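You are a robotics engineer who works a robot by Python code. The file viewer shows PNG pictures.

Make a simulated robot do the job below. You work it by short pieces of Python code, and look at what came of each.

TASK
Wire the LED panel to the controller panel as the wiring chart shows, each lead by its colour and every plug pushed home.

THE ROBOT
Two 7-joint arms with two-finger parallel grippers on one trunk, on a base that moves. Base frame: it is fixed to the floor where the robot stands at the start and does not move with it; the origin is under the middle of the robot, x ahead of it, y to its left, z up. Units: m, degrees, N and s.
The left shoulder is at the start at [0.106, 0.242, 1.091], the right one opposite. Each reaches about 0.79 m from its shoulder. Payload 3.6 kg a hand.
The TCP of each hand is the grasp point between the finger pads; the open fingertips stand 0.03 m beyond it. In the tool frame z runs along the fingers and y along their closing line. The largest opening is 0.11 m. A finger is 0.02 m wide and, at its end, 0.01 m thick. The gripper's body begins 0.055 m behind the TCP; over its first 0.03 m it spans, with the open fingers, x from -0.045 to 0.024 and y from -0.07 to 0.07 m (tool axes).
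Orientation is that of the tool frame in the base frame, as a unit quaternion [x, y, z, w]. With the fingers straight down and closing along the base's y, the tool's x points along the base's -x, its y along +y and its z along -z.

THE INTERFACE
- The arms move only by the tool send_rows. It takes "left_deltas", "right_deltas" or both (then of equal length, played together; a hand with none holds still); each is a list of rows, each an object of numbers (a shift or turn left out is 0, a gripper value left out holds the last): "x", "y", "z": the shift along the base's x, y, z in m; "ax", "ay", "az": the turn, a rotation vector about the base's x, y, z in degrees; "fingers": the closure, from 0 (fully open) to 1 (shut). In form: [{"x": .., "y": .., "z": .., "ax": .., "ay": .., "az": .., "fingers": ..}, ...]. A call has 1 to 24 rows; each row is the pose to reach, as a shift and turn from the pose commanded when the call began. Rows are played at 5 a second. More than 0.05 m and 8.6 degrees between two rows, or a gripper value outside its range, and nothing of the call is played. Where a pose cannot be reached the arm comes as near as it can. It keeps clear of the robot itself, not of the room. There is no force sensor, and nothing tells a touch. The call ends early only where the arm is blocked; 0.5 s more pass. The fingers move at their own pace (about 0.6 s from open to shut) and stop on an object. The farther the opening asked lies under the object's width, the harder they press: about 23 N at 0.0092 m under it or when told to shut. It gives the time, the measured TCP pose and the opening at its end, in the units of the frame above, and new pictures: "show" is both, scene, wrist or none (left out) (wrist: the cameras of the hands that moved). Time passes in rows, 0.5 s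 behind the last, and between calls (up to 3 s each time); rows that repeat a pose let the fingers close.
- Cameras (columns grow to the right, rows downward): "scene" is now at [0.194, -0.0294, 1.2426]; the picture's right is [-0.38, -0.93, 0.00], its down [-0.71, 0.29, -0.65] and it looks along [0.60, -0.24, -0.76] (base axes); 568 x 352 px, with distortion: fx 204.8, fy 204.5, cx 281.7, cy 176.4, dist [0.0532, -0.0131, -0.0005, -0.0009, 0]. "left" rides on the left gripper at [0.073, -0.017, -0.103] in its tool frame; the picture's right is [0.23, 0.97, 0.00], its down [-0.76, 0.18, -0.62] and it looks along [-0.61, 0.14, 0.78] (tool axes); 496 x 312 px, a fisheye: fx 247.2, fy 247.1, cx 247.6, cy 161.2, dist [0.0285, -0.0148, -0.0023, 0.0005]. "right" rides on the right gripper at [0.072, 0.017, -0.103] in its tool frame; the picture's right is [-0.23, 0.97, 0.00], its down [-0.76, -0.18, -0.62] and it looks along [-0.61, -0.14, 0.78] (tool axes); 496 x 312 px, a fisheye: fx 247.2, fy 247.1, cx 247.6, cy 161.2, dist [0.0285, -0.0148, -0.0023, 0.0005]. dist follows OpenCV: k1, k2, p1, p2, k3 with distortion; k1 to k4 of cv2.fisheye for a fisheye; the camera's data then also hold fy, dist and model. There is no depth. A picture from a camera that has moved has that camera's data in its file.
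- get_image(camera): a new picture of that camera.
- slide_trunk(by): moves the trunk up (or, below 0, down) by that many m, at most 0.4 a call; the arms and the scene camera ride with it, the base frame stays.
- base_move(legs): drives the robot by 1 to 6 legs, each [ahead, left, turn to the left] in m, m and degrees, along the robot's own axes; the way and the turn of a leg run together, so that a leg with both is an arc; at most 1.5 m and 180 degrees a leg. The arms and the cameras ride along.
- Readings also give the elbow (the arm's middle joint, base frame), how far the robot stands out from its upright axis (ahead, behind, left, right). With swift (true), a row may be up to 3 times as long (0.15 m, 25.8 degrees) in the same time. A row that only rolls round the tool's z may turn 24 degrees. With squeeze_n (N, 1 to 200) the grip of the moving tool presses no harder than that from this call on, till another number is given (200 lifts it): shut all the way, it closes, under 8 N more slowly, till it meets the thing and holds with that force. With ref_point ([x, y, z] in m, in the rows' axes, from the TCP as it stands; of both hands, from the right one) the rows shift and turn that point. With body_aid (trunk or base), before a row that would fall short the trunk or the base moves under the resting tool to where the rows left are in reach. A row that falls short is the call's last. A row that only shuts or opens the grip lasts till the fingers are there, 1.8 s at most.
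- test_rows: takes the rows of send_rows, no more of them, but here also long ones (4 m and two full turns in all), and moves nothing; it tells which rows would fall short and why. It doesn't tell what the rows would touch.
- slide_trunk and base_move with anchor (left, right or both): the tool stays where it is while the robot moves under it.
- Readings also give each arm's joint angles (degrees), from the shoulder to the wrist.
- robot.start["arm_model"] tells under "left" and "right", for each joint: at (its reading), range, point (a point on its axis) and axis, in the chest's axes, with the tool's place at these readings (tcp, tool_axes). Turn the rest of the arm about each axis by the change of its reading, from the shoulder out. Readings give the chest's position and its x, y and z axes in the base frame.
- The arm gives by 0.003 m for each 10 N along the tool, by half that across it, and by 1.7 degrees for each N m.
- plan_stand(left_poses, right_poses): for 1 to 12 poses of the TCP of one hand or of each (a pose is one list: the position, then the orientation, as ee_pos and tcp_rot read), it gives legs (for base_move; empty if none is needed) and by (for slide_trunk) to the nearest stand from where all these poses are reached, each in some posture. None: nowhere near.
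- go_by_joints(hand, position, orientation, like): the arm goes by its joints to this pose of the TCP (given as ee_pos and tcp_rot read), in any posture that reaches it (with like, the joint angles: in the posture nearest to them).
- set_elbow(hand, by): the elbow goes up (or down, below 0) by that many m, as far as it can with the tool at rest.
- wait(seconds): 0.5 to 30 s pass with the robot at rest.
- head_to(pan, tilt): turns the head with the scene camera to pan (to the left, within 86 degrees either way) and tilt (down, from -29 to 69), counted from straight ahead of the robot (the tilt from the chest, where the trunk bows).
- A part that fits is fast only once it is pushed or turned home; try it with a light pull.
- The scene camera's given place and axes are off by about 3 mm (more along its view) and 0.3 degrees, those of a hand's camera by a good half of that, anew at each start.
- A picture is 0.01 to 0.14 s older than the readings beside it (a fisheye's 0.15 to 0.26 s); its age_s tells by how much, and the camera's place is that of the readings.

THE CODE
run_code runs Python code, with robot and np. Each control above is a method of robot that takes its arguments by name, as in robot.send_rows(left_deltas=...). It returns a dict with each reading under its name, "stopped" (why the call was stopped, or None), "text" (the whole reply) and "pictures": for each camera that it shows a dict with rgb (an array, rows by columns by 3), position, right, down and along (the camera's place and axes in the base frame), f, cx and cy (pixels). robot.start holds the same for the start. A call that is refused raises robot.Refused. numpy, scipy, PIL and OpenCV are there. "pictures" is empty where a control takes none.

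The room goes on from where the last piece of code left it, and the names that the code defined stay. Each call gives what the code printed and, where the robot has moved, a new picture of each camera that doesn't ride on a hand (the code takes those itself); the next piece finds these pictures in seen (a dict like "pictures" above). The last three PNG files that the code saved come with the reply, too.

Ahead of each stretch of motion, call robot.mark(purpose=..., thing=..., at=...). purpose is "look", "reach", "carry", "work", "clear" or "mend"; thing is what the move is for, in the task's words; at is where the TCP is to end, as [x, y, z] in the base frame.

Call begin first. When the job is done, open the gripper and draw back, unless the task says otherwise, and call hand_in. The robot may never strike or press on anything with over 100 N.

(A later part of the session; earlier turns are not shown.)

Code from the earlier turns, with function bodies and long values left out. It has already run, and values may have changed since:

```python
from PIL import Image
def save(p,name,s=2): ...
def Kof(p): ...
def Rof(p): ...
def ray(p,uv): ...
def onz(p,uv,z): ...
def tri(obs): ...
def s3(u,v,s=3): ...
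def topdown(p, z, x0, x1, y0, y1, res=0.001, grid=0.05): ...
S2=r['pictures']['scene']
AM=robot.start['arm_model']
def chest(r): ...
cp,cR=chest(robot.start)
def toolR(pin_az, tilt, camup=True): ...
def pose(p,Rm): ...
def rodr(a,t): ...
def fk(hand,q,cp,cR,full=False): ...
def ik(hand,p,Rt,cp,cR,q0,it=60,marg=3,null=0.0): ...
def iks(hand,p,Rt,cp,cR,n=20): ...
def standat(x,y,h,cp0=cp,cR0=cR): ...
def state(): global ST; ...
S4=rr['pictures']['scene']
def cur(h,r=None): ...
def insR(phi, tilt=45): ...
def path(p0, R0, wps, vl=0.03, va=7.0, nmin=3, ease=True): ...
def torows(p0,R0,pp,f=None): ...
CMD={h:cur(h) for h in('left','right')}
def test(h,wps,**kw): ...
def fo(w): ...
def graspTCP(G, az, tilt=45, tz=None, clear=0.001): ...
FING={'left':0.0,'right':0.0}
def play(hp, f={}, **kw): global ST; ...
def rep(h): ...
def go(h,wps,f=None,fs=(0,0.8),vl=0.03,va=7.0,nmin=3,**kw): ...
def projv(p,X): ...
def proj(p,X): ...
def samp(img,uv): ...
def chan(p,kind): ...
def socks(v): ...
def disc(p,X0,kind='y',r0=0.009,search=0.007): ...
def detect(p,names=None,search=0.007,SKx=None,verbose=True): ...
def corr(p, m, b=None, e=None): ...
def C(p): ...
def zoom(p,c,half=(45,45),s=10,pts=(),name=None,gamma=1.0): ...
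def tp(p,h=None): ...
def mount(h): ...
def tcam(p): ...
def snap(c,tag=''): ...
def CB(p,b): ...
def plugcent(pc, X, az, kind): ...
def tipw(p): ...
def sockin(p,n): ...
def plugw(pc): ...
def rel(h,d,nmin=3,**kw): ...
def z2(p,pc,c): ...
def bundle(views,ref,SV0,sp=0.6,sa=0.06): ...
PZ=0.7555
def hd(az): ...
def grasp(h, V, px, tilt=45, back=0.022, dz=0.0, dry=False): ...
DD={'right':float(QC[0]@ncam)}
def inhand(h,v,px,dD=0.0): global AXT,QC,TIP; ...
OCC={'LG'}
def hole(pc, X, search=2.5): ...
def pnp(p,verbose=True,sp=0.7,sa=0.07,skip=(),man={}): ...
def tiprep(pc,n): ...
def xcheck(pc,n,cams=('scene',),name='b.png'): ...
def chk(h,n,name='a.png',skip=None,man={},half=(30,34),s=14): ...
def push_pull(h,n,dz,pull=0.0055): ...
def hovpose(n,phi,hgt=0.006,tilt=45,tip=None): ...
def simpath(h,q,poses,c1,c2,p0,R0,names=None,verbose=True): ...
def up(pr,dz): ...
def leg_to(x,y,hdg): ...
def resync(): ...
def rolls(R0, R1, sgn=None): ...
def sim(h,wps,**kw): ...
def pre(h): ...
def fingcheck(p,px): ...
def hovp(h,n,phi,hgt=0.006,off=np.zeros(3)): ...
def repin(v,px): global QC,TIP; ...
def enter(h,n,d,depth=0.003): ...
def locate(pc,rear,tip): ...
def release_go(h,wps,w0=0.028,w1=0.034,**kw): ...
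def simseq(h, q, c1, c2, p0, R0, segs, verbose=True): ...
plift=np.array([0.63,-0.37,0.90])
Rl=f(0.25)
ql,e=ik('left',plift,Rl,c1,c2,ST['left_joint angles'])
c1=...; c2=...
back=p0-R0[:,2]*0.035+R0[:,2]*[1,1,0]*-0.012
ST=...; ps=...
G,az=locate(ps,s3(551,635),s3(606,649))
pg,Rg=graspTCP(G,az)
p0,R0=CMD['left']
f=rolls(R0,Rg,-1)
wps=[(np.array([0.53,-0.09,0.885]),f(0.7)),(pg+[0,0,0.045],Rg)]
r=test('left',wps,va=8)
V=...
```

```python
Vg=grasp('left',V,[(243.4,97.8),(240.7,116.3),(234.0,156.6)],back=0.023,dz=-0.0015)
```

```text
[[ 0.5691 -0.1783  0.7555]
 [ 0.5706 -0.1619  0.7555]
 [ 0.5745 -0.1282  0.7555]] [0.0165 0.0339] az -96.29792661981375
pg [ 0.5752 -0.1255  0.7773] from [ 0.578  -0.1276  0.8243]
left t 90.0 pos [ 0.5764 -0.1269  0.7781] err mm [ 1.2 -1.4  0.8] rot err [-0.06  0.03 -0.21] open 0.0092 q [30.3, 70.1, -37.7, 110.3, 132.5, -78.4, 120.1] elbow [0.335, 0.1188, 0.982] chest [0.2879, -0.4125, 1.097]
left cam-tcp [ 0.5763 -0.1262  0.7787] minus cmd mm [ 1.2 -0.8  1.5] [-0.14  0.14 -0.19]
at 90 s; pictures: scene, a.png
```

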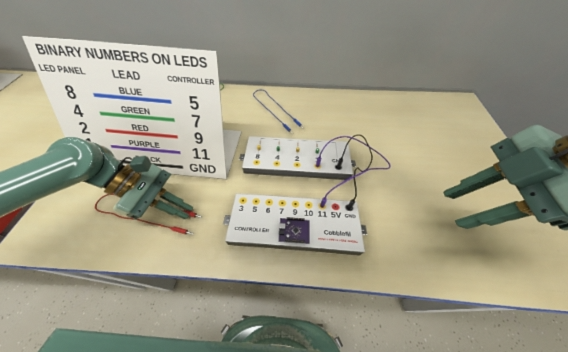

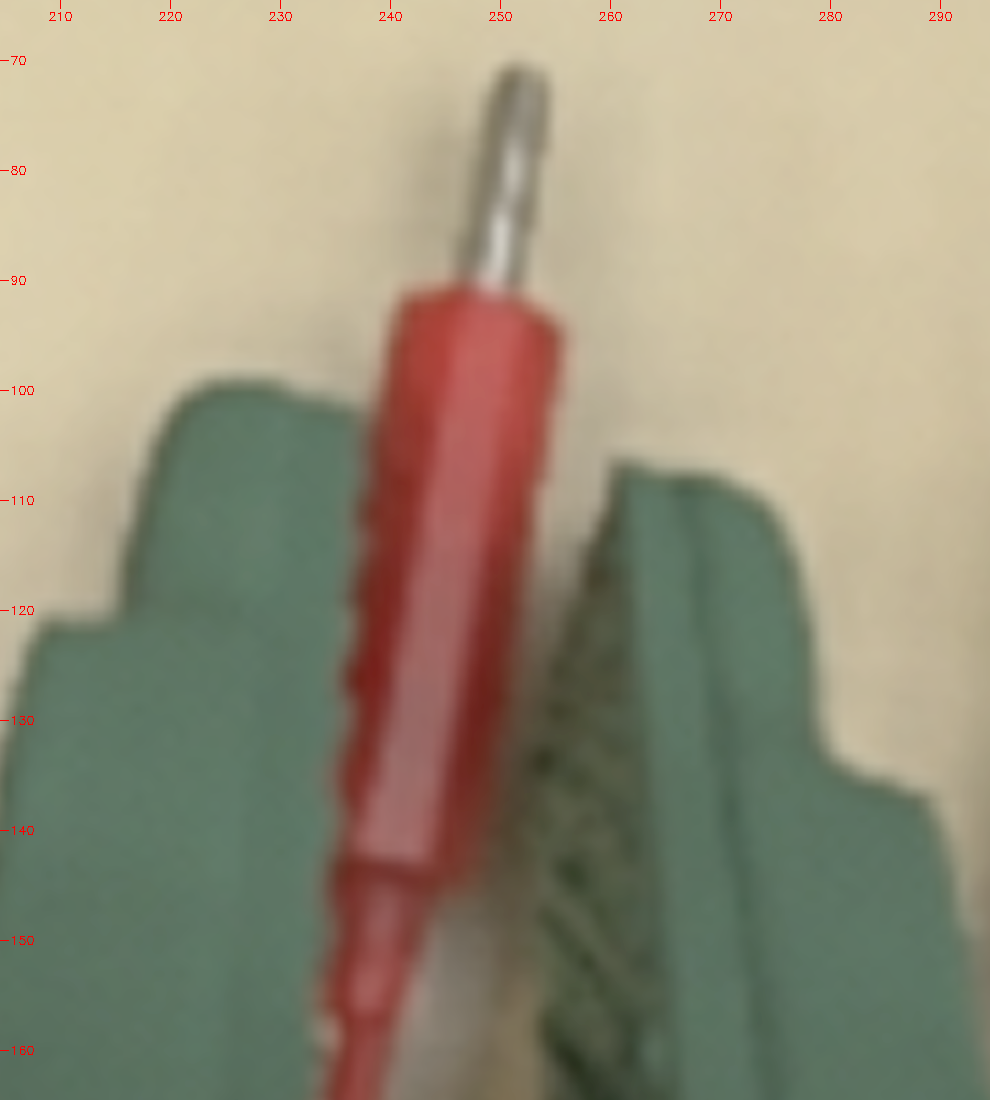

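```python
Vg=snap('left','grip'); zoom(Vg,(250,115),(45,50),11,(),'a.png',0.7); print()
```

```text
left cam-tcp [ 0.5763 -0.1262  0.7787] minus cmd mm [ 1.2 -0.8  1.4] [-0.14  0.13 -0.19]
at 90 s; pictures: a.png
```

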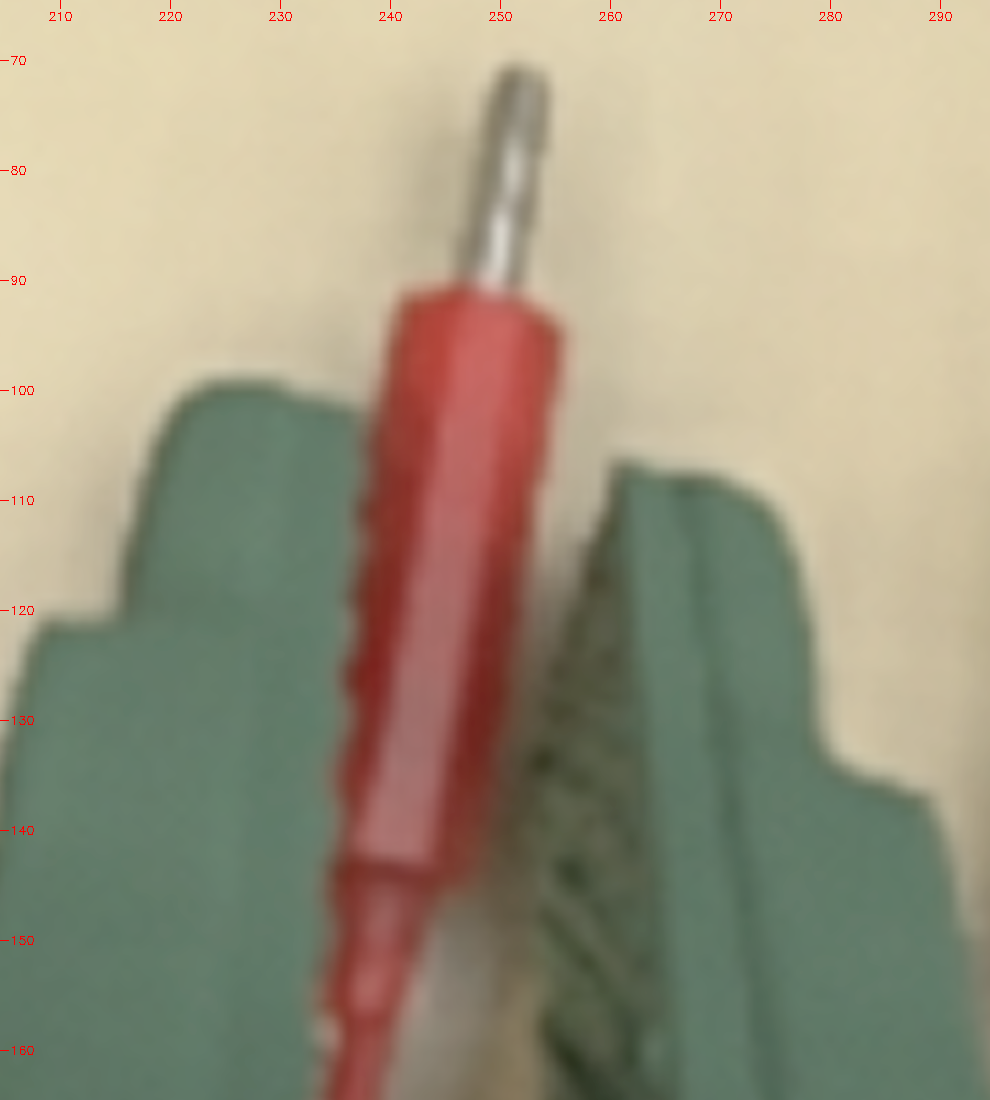

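```python
DD['left']+=0.0004
inhand('left',Vg,[(253.3,70.3),(249.5,93.0),(241.8,144.2)])
hov,Ri=hovp('left','L2',122,hgt=0.007,off=np.array([0.0005,-0.0003,0.0015])); p0,R0=CMD['left']; f=rolls(R0,Ri,1); print(hov)
wps=[(p0+[0,0,0.035],f(0.04)),(np.array([0.615,-0.21,0.875]),f(0.42)),(hov+[-0.02,0.025,0.035],f(0.88)),(hov,Ri)]
sim('left',wps,va=7.8); r=test('left',wps,va=7.8)
if 'every row' in r['text']:
    robot.mark(purpose="carry",thing="red lead's first plug to LED socket 2",at=[float(x) for x in hov])
    go('left',wps,va=7.8)
    v,pc,d=chk('left','L2',skip=()); save(v,'c.png',3); xcheck(pc,'L2')
```

```text
tool [[ 0.022   0.0011  0.0546]
 [ 0.0102  0.0012  0.0427]
 [-0.0137  0.0019  0.0187]] len [0.0168 0.0338] axis [ 0.7051 -0.0163  0.7089] z [0.7558 0.7558 0.7558]
swing 27 roll 152
[ 0.7302 -0.3748  0.8421]
3 0.0 [ 31.  75. -32. 119. 133. -77. 109.] elb [0.33 0.13 1.01] wr [ 0.58 -0.    0.97] tcp [ 0.579 -0.133  0.837]
7 0.0 [ 37.  66. -30. 125. 122. -80.  98.] elb [0.35 0.11 0.98] wr [ 0.59 -0.05  1.01] tcp [ 0.601 -0.182  0.87 ]
11 0.0 [ 44.  53. -34. 126. 109. -85.  84.] elb [0.4  0.08 0.93] wr [ 0.6  -0.11  1.02] tcp [ 0.631 -0.237  0.876]
15 0.0 [ 51.  39. -41. 122.  96. -90.  66.] elb [0.45 0.02 0.9 ] wr [ 0.63 -0.18  1.02] tcp [ 0.673 -0.3    0.877]
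19 0.0 [ 55.  28. -45. 115.  83. -88.  39.] elb [ 0.49 -0.03  0.89] wr [ 0.65 -0.24  1.01] tcp [ 0.714 -0.354  0.876]
22 0.0002 [ 53.  24. -48. 109.  74. -82.  21.] elb [ 0.49 -0.05  0.88] wr [ 0.66 -0.26  0.98] tcp [ 0.73  -0.375  0.842]
23 rows: every row is in reach
left t 95.6 pos [ 0.732  -0.3756  0.8434] err mm [ 1.8 -0.8  1.3] rot err [0.07 0.09 0.14] open 0.0091 q [51.2, 22.3, -45.4, 109.6, 74.0, -85.0, 20.4] elbow [0.4814, -0.0611, 0.8684] chest [0.2883, -0.413, 1.0968]
left cam-tcp [ 0.7317 -0.3741  0.8423] minus cmd mm [1.5 0.7 0.2] [0.06 0.12 0.08]
pnp [-2.23 -1.74 -0.14 -0.   -0.05 -0.04] sd [0.24 0.13 0.16] C10(-0.1,0.0) L4(-0.1,0.0) L2(0.1,0.3) C10h(0.2,-0.3) L4h(-0.2,-0.3) L2h(0.2,-0.1)
tip-sock [-1.33 -0.75  5.59] depth -0.23 lat -1.51 axis [-0.014 -0.01  -1.   ]
at 96 s; pictures: scene, a.png, c.png, b.png
```

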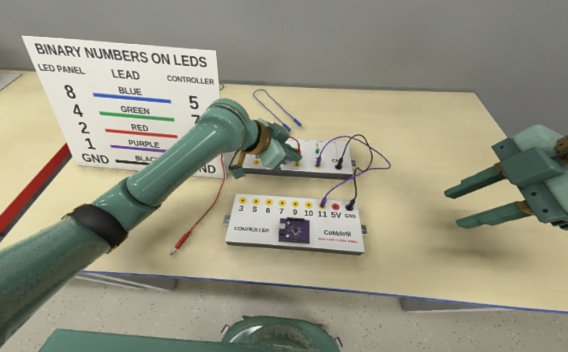

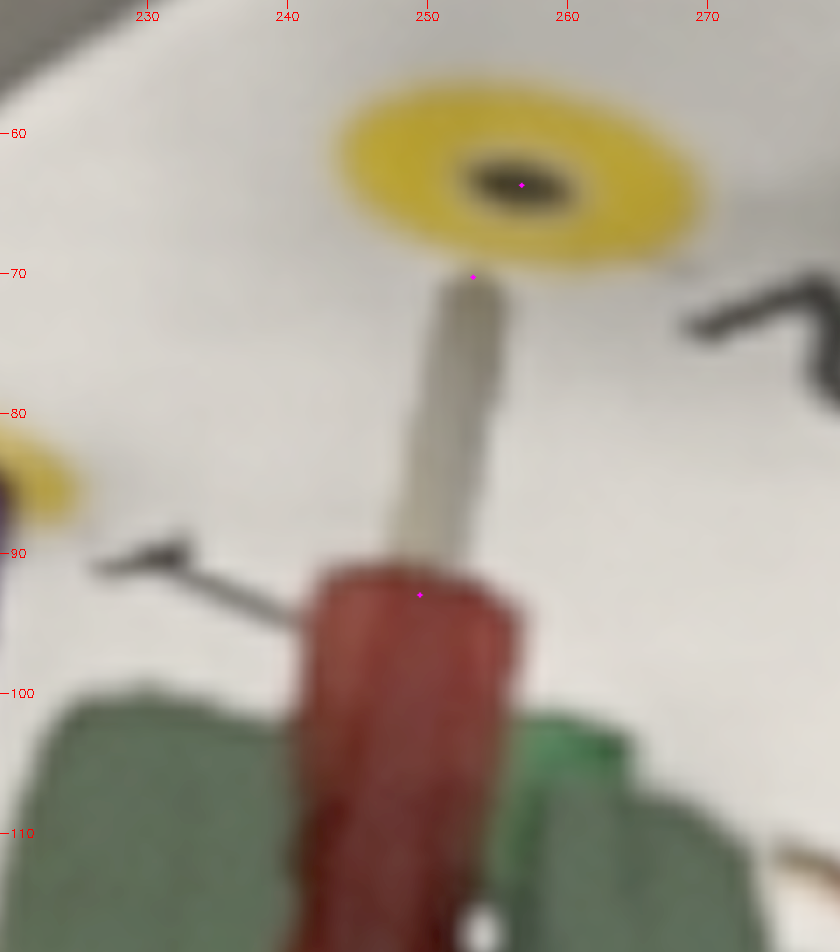

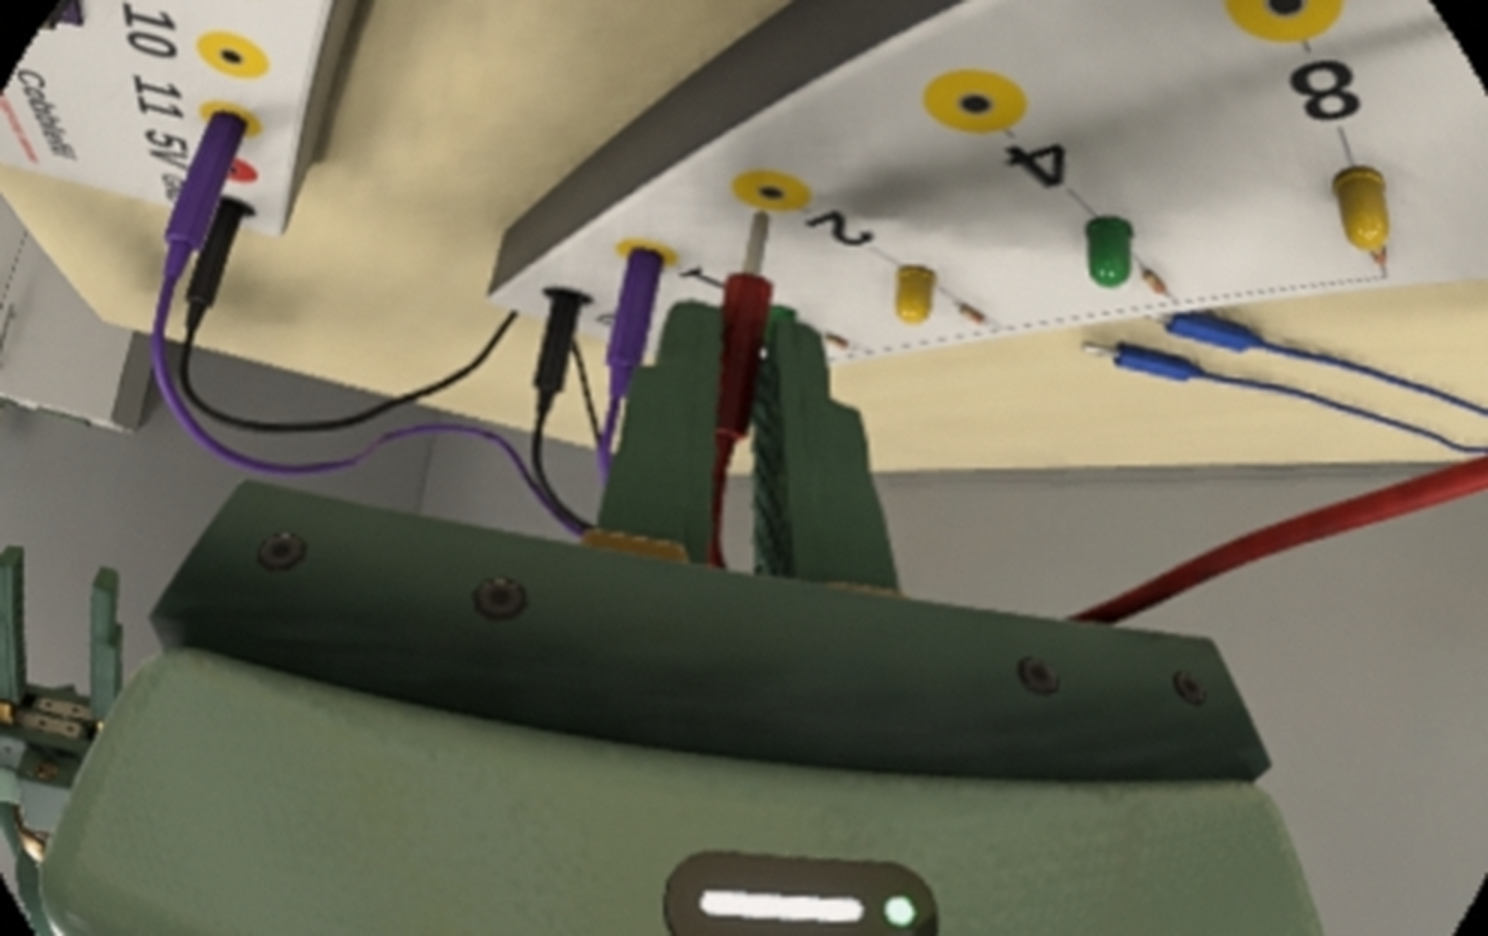

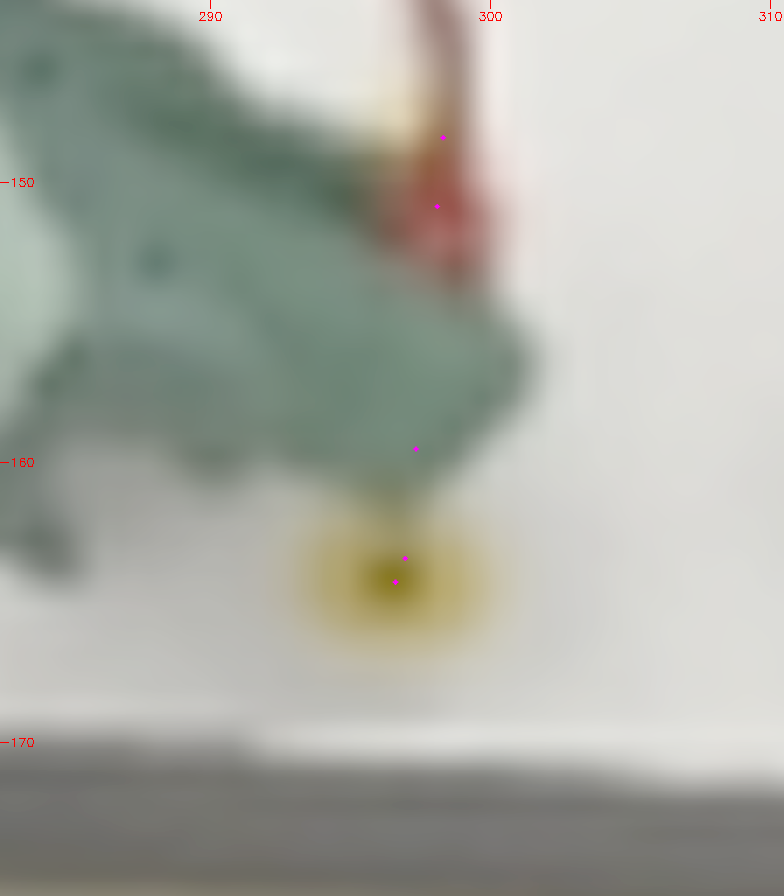

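```python
v,pc,d=enter('left','L2',d,0.004)
```

```text
left t 96.9 pos [ 0.7304 -0.3747  0.8347] err mm [-1.1 -0.7  2.2] rot err [-0.33 -0.1   0.17] open 0.0091 q [49.3, 21.7, -44.3, 109.0, 72.9, -84.3, 18.3] elbow [0.4769, -0.0663, 0.8581] chest [0.2881, -0.4132, 1.0971]
left cam-tcp [ 0.7311 -0.3746  0.8353] minus cmd mm [-0.4 -0.6  2.8] [-0.26 -0.11  0.09]
pnp [-1.16  0.1  -1.09 -0.02  0.01 -0.02] sd [0.2  0.12 0.15] C10(-0.1,0.0) L4(0.1,0.1) C10h(0.2,-0.4) L8h(-0.2,-0.2) L4h(0.0,-0.1)
tip-sock [-0.68  0.29 -2.2 ] depth -0.65 lat -0.36 axis [-0.011 -0.016 -1.   ]
at 97 s; pictures: scene, a.png
```

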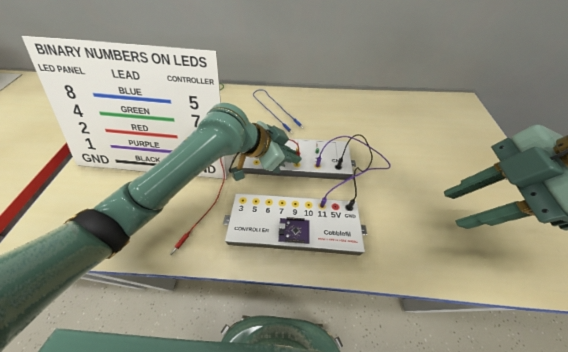

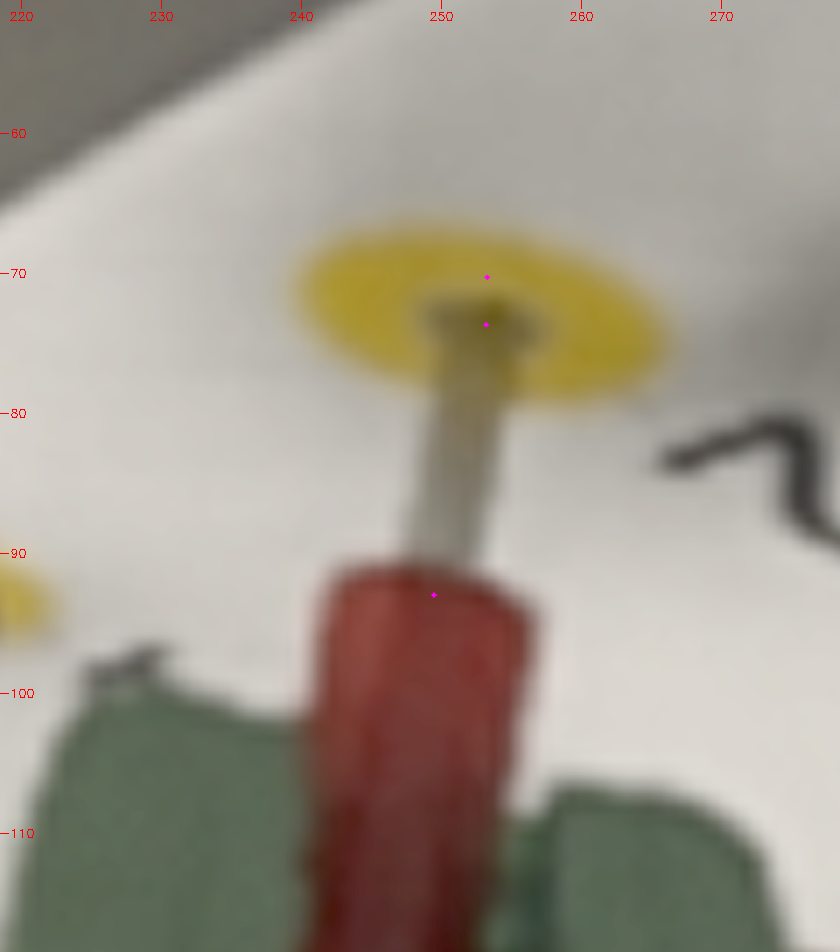

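```python
def push_pull(h,n,dz,pull=0.007,sh=(0,0)):
    p0,R0=CMD[h]; s=np.array([sh[0],sh[1],0])
    play({h:[(p0+s-[0,0,dz*k],R0) for k in (0.12,0.35,0.6,0.82,0.96,1.0,1.0)]})
    va=snap(h); pa=pnp(va,skip=(n,)); da=tiprep(pa,n); za=(tcam(va)[0][2]+ST[h+'_ee_pos'][2])/2
    c=proj(pa,plugw(pa)[1])
    if da[2]>-0.0163:
        print('NOT HOME'); zoom(va,c,(30,30),14,(),'a.png',0.5); return va
    rel(h,[0,0,pull],nmin=3); vb=snap(h); pb=pnp(vb,skip=(n,)); tiprep(pb,n); zb=(tcam(vb)[0][2]+ST[h+'_ee_pos'][2])/2
    print('rise in the pull, mm',round((zb-za)*1000,2))
    Image.fromarray(np.hstack([zoom(va,c,(24,24),16,(),None,0.5),zoom(vb,c,(24,24),16,(),None,0.5)])).save('a.png'); return vb
v=push_pull('left','L2',0.0185,pull=0.0065,sh=(0.0004,-0.0002)); Sx=snap('scene'); zoom(Sx,(240,190),(90,80),6,(),'b.png'); print()
```

```text
left t 98.4 pos [ 0.7306 -0.374   0.8191] err mm [-1.3  0.2  5.1] rot err [-0.66 -0.26  0.03] open 0.0091 q [47.5, 21.7, -44.4, 107.6, 71.1, -81.2, 15.3] elbow [0.4708, -0.0623, 0.8528] chest [0.2874, -0.4136, 1.0966]
left cam-tcp [ 0.7315 -0.376   0.8189] minus cmd mm [-0.5 -1.8  4.9] [-0.66 -0.37 -0.03]
pnp [-1.28  1.59  0.57  0.    0.08 -0.05] sd [0.2  0.1  0.13] C9(-0.2,0.1) C10(-0.1,0.1) L8(0.0,0.3) L4(0.1,-0.0) C9h(0.2,-0.4) C10h(0.3,-0.3) L8h(-0.3,-0.7) L4h(0.0,-0.3)
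tip-sock [ -0.36  -0.03 -16.97] depth -0.19 lat -0.3 axis [-0.007 -0.022 -1.   ]
left t 99.1 pos [ 0.7309 -0.3742  0.8194] err mm [-1.   0.  -1.1] rot err [-0.28  0.12 -0.01] open 0.0092 q [47.9, 21.7, -44.6, 107.7, 71.6, -82.1, 16.1] elbow [0.4722, -0.0638, 0.8567] chest [0.2885, -0.414, 1.0967]
left cam-tcp [ 0.7317 -0.3736  0.8196] minus cmd mm [-0.2  0.6 -0.9] [-0.28  0.14 -0.04]
pnp [-1.29 -1.   -1.02 -0.05 -0.05 -0.08] sd [0.17 0.1  0.11] C9(-0.2,-0.1) C10(-0.1,0.2) L8(-0.0,0.0) L4(0.1,0.2) C9h(0.3,-0.6) C10h(0.3,-0.2) L8h(-0.4,-1.0) L4h(0.0,-0.0)
tip-sock [ -0.43   0.04 -17.75] depth -0.29 lat -0.32 axis [-0.014 -0.017 -1.   ]
rise in the pull, mm 0.52
at 99 s; pictures: scene, a.png, b.png
```

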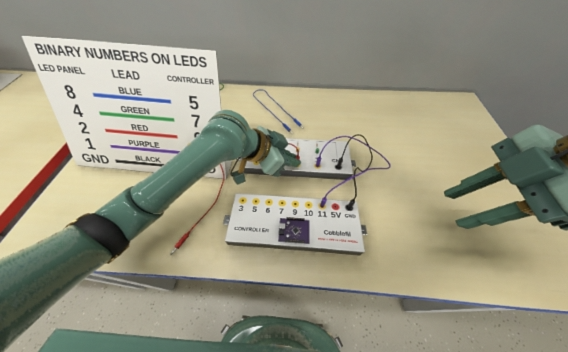

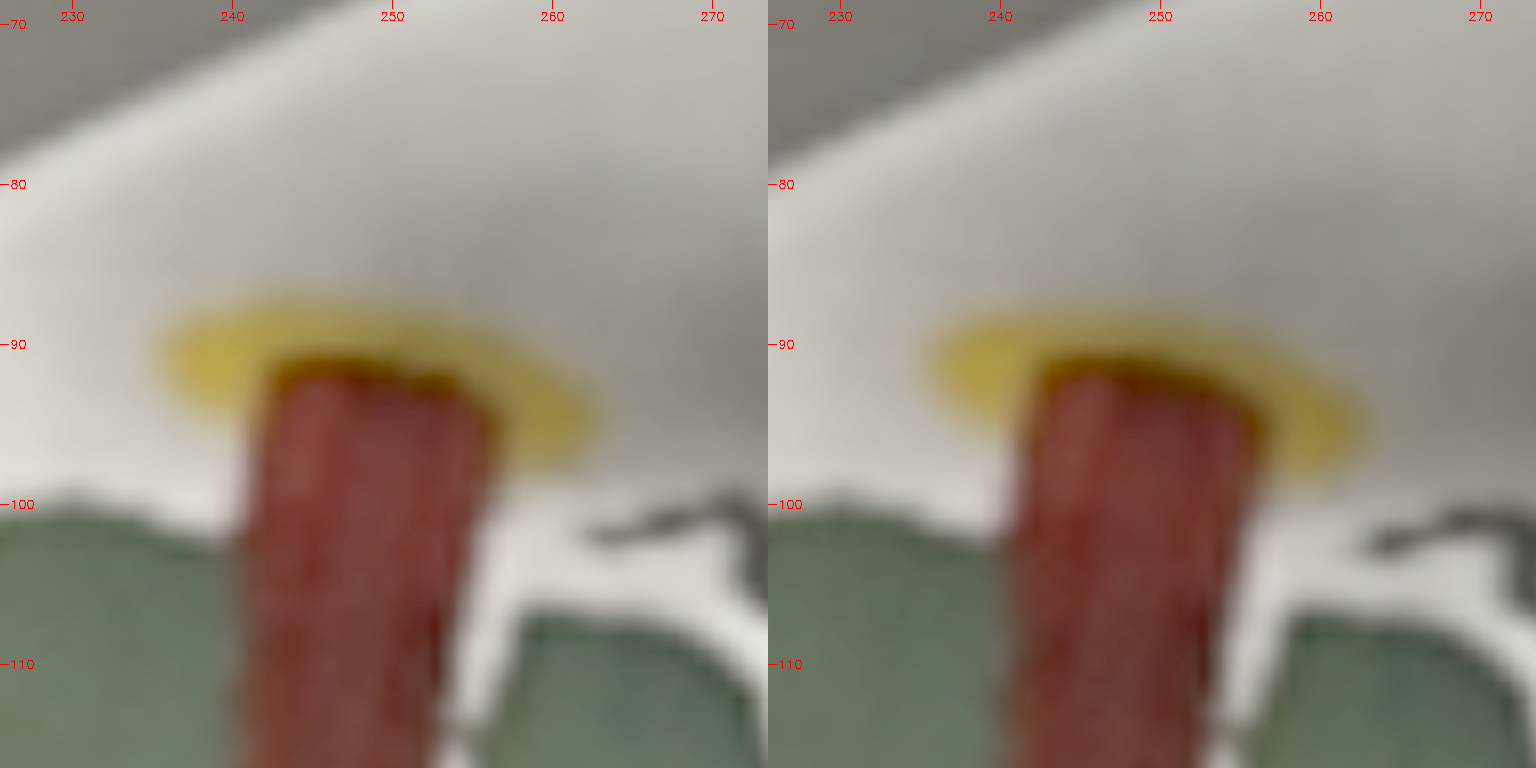

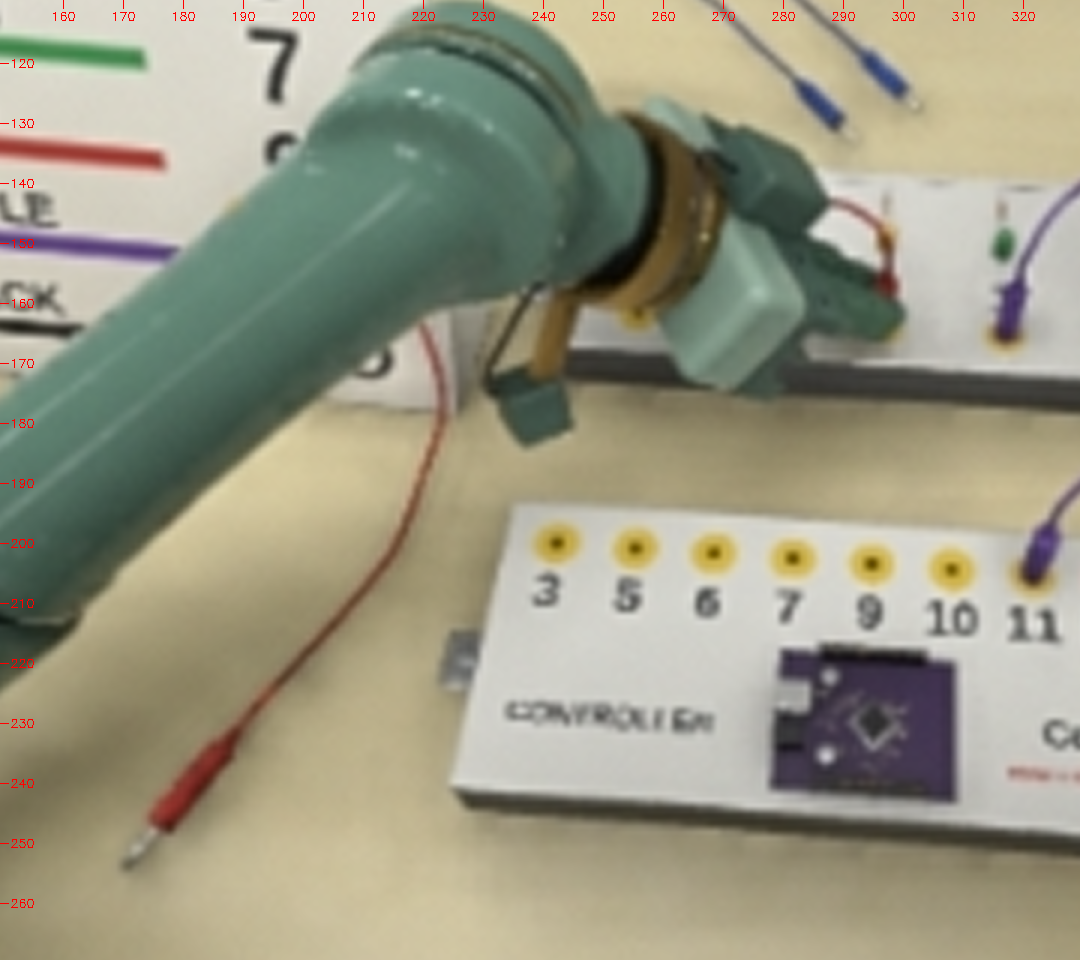

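```python
OCC.add('L2')
ps=pnp(Sx,sp=1.5,sa=.15); G,az=locate(ps,(187,234.3),(170.3,254.2))
pg,Rg=graspTCP(G,az); p0,R0=CMD['left']; f=rolls(R0,Rg)
back=p0-R0[:,2]*0.035+R0[:,2]*[1,1,0]*-0.008
wps=[(back,f(0.0)),(np.array([0.655,-0.30,0.89]),f(0.3)),(np.array([0.55,-0.19,0.875]),f(0.82)),(pg+[0,0,0.045],Rg)]
sim('left',wps); r=test('left',wps)
hov,Ri=hovpose('C9',110); f2=rolls(Rg,Ri)
w2=[(pg,Rg),(pg+[0,0,0.04],f2(0.05)),(np.array([0.58,-0.30,0.93]),f2(0.6)),(np.array([0.62,-0.45,0.94]),f2(0.9)),(hov+[0,0,0.035],f2(1)),(hov,Ri)]
sim('left',wps+w2); r2=test('left',wps+w2)
```

```text
pnp [ 0.07 -0.05 -0.14 -0.04 -0.    0.02] sd [0.94 0.99 0.76] C3(0.0,0.1) C5(-0.0,-0.0) C6(0.0,0.0) C7(-0.0,-0.0) C9(0.0,-0.0) C10(-0.0,-0.0) C5V(0.0,0.0)
[[ 0.5243 -0.1641  0.7555]
 [ 0.4779 -0.1465  0.7555]] 0.04958254865767402 159.276881430479 [ 0.5142 -0.1603  0.7555]
swing 84 roll -51
3 0.0 [ 57.  31. -46. 117.  91. -98.  36.] elb [ 0.49 -0.02  0.9 ] wr [ 0.64 -0.23  1.02] tcp [ 0.693 -0.328  0.869]
7 0.0 [  75.   40.  -60.  119.  122. -113.   63.] elb [0.51 0.02 0.98] wr [ 0.65 -0.22  1.07] tcp [ 0.637 -0.283  0.89 ]
11 0.0 [  91.   46.  -80.  119.  144. -122.   79.] elb [0.51 0.05 1.04] wr [ 0.64 -0.21  1.06] tcp [ 0.579 -0.222  0.883]
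15 0.0 [ 100.   44. -104.  115.  156. -127.   90.] elb [0.52 0.04 1.07] wr [ 0.65 -0.21  1.  ] tcp [ 0.536 -0.175  0.851]
17 0.0003 [ 100.   42. -110.  112.  155. -126.   91.] elb [0.53 0.03 1.06] wr [ 0.65 -0.21  0.96] tcp [ 0.527 -0.165  0.824]
18 rows: every row is in reach
swing 80 roll 66
3 0.0 [ 57.  32. -46. 118.  92. -99.  37.] elb [ 0.49 -0.01  0.9 ] wr [ 0.64 -0.23  1.03] tcp [ 0.691 -0.327  0.871]
7 0.0 [  76.   40.  -61.  119.  124. -114.   65.] elb [0.52 0.02 0.99] wr [ 0.65 -0.22  1.07] tcp [ 0.633 -0.279  0.889]
11 0.0 [  92.   47.  -83.  119.  146. -123.   81.] elb [0.51 0.05 1.05] wr [ 0.64 -0.21  1.06] tcp [ 0.573 -0.215  0.882]
15 0.0 [ 100.   43. -107.  114.  156. -127.   91.] elb [0.53 0.04 1.06] wr [ 0.65 -0.21  0.97] tcp [ 0.528 -0.166  0.835]
19 0.0 [  99.   47. -105.  117.  150. -122.   83.] elb [0.51 0.05 1.06] wr [ 0.64 -0.2   0.98] tcp [ 0.528 -0.167  0.833]
23 0.0 [ 101.   50.  -90.  125.  145. -110.   69.] elb [0.5  0.06 1.08] wr [ 0.62 -0.21  1.08] tcp [ 0.552 -0.223  0.901]
27 0.0 [ 94.  43. -77. 126. 129. -94.  55.] elb [0.53 0.03 1.06] wr [ 0.61 -0.24  1.1 ] tcp [ 0.584 -0.313  0.932]
31 0.0 [ 88.  24. -74. 121. 100. -84.  53.] elb [ 0.58 -0.06  1.02] wr [ 0.6  -0.34  1.09] tcp [ 0.619 -0.444  0.94 ]
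35 0.0 [ 69.  40. -71. 131.  77. -70.  31.] elb [0.5  0.02 0.95] wr [ 0.57 -0.25  1.01] tcp [ 0.617 -0.381  0.874]
37 0.0003 [ 64.  40. -72. 129.  72. -66.  27.] elb [0.49 0.02 0.93] wr [ 0.57 -0.25  0.97] tcp [ 0.617 -0.381  0.841]
38 rows: every row is in reach
at 99 s; pictures: scene
```

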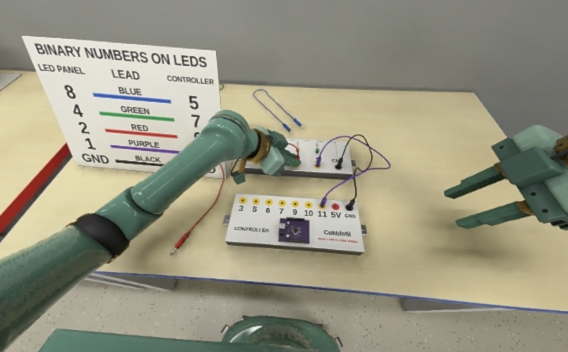

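```python
robot.mark(purpose="reach",thing="red lead's second plug",at=[float(x) for x in pg])
release_go('left',wps); V=pre('left'); Sx=snap('scene'); save(Sx,'b.png',3)
```

```text
left t 103.5 pos [ 0.5261 -0.1642  0.8269] err mm [-1.3  1.1  2.6] rot err [ 0.08 -0.07 -0.14] open 0.0342 q [93.9, 42.9, -102.7, 112.3, 158.2, -134.3, 98.2] elbow [0.5258, 0.0338, 1.0418] chest [0.288, -0.4136, 1.097]
left cam-tcp [ 0.5259 -0.1648  0.8248] minus cmd mm [-1.4  0.4  0.5] [-0.09 -0.12 -0.13]
at 104 s; pictures: scene, c.png, a.png, b.png
```

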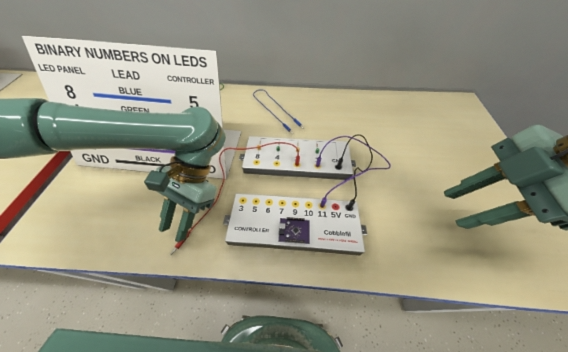

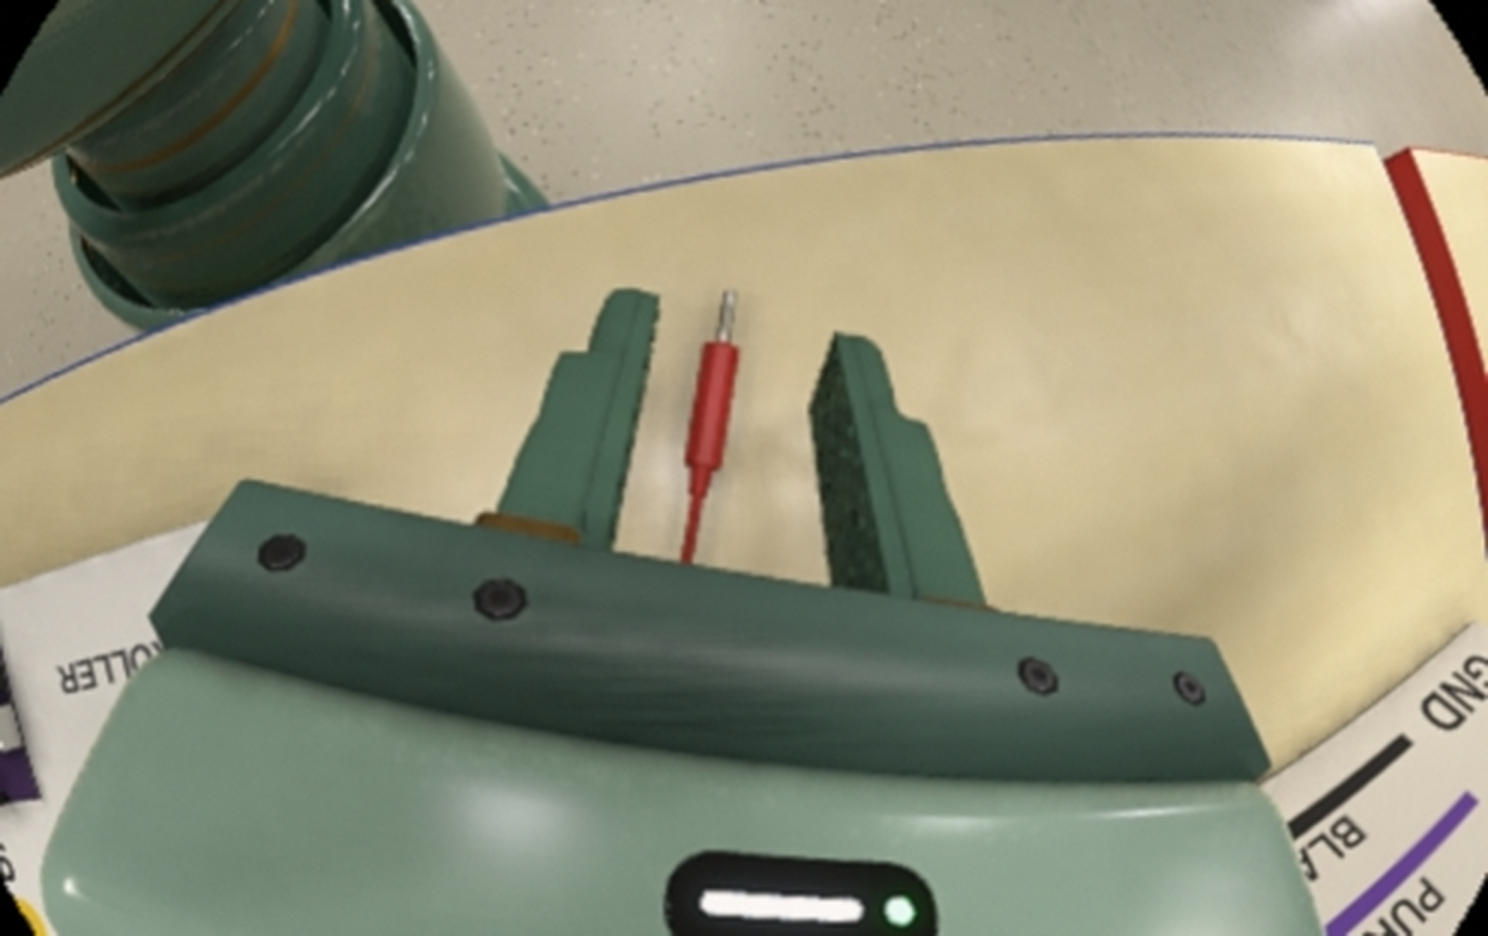

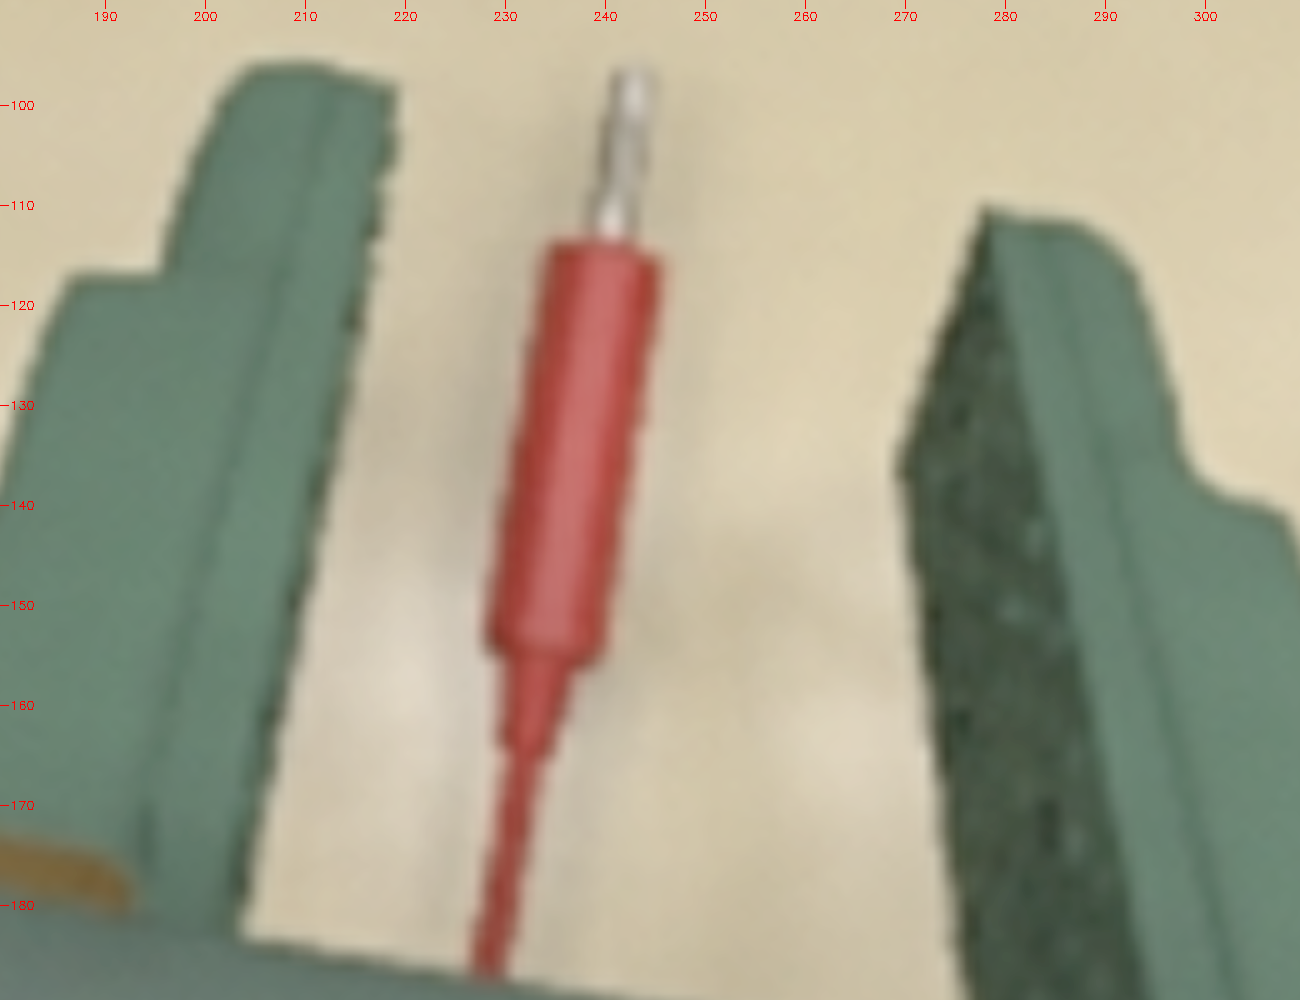

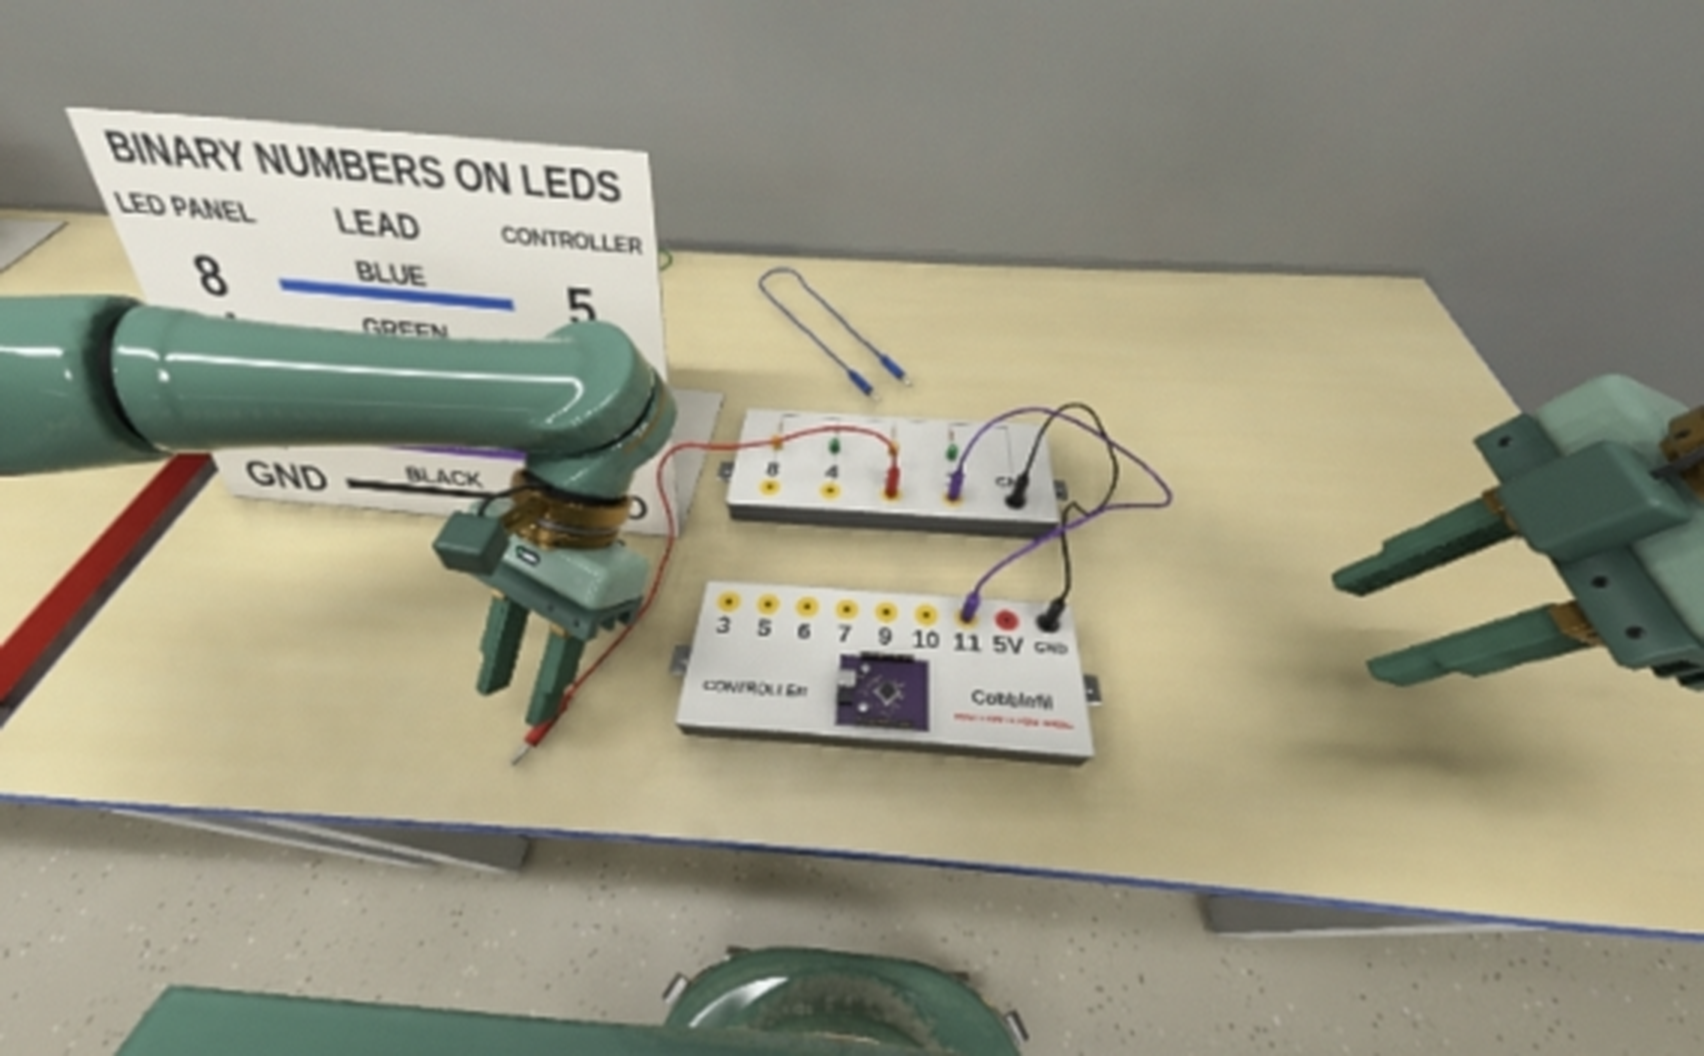

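```python
def grasp(h,V,px,tilt=45,back=0.023,dz=0.0,dry=False):
    Vc=C(V); pts=onz(Vc,px,PZ); d=pts[0]-pts[2]; d2=pts[1]-pts[2]; hdv=d/np.linalg.norm(d)+d2/np.linalg.norm(d2); az=np.degrees(np.arctan2(hdv[1],hdv[0]))
    print(pts,np.linalg.norm(np.diff(pts,axis=0),axis=1),'az',az)
    G=pts[1]-hd(az)*back; pg,Rg=graspTCP(G,az,tilt,tz=0.750+dz,clear=0.0005)
    off=V['off'].copy(); off[2]=0; pg=pg-off*0.7; print('pg',pg,'from',CMD[h][0])
    if dry: return pg,Rg
    p0=CMD[h][0]; mid=np.r_[pg[:2]+0.2*(p0-pg)[:2],pg[2]+0.022]
    pp=path(*CMD[h],[(mid,Rg),(pg,Rg)],vl=0.016); n=len(pp)
    play({h:pp+[pp[-1]]*2},{h:[FING[h]]*n+[1.0,1.0]})
    v=snap(h,'grip'); zoom(v,(250,115),(45,50),11,(),'a.png',0.7); return v
Vg=grasp('left',V,[(242.9,95.7),(240.1,114.5),(233.9,155.2)],dz=-0.0015)
```

```text
[[ 0.4768 -0.1451  0.7555]
 [ 0.4926 -0.1506  0.7555]
 [ 0.5245 -0.162   0.7555]] [0.0167 0.0339] az 160.48528090699617
pg [ 0.5286 -0.1633  0.7773] from [ 0.5274 -0.1653  0.8243]
left t 105.6 pos [ 0.5283 -0.1629  0.7802] err mm [-0.3  0.4  2.9] rot err [ 0.12  0.09 -0.1 ] open 0.0093 q [86.5, 41.7, -101.5, 106.8, 150.3, -131.6, 93.9] elbow [0.5203, 0.027, 1.0122] chest [0.288, -0.4136, 1.097]
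left cam-tcp [ 0.528  -0.1628  0.7799] minus cmd mm [-0.5  0.6  2.6] [-0.02  0.26  0.07]
at 106 s; pictures: scene, a.png
```

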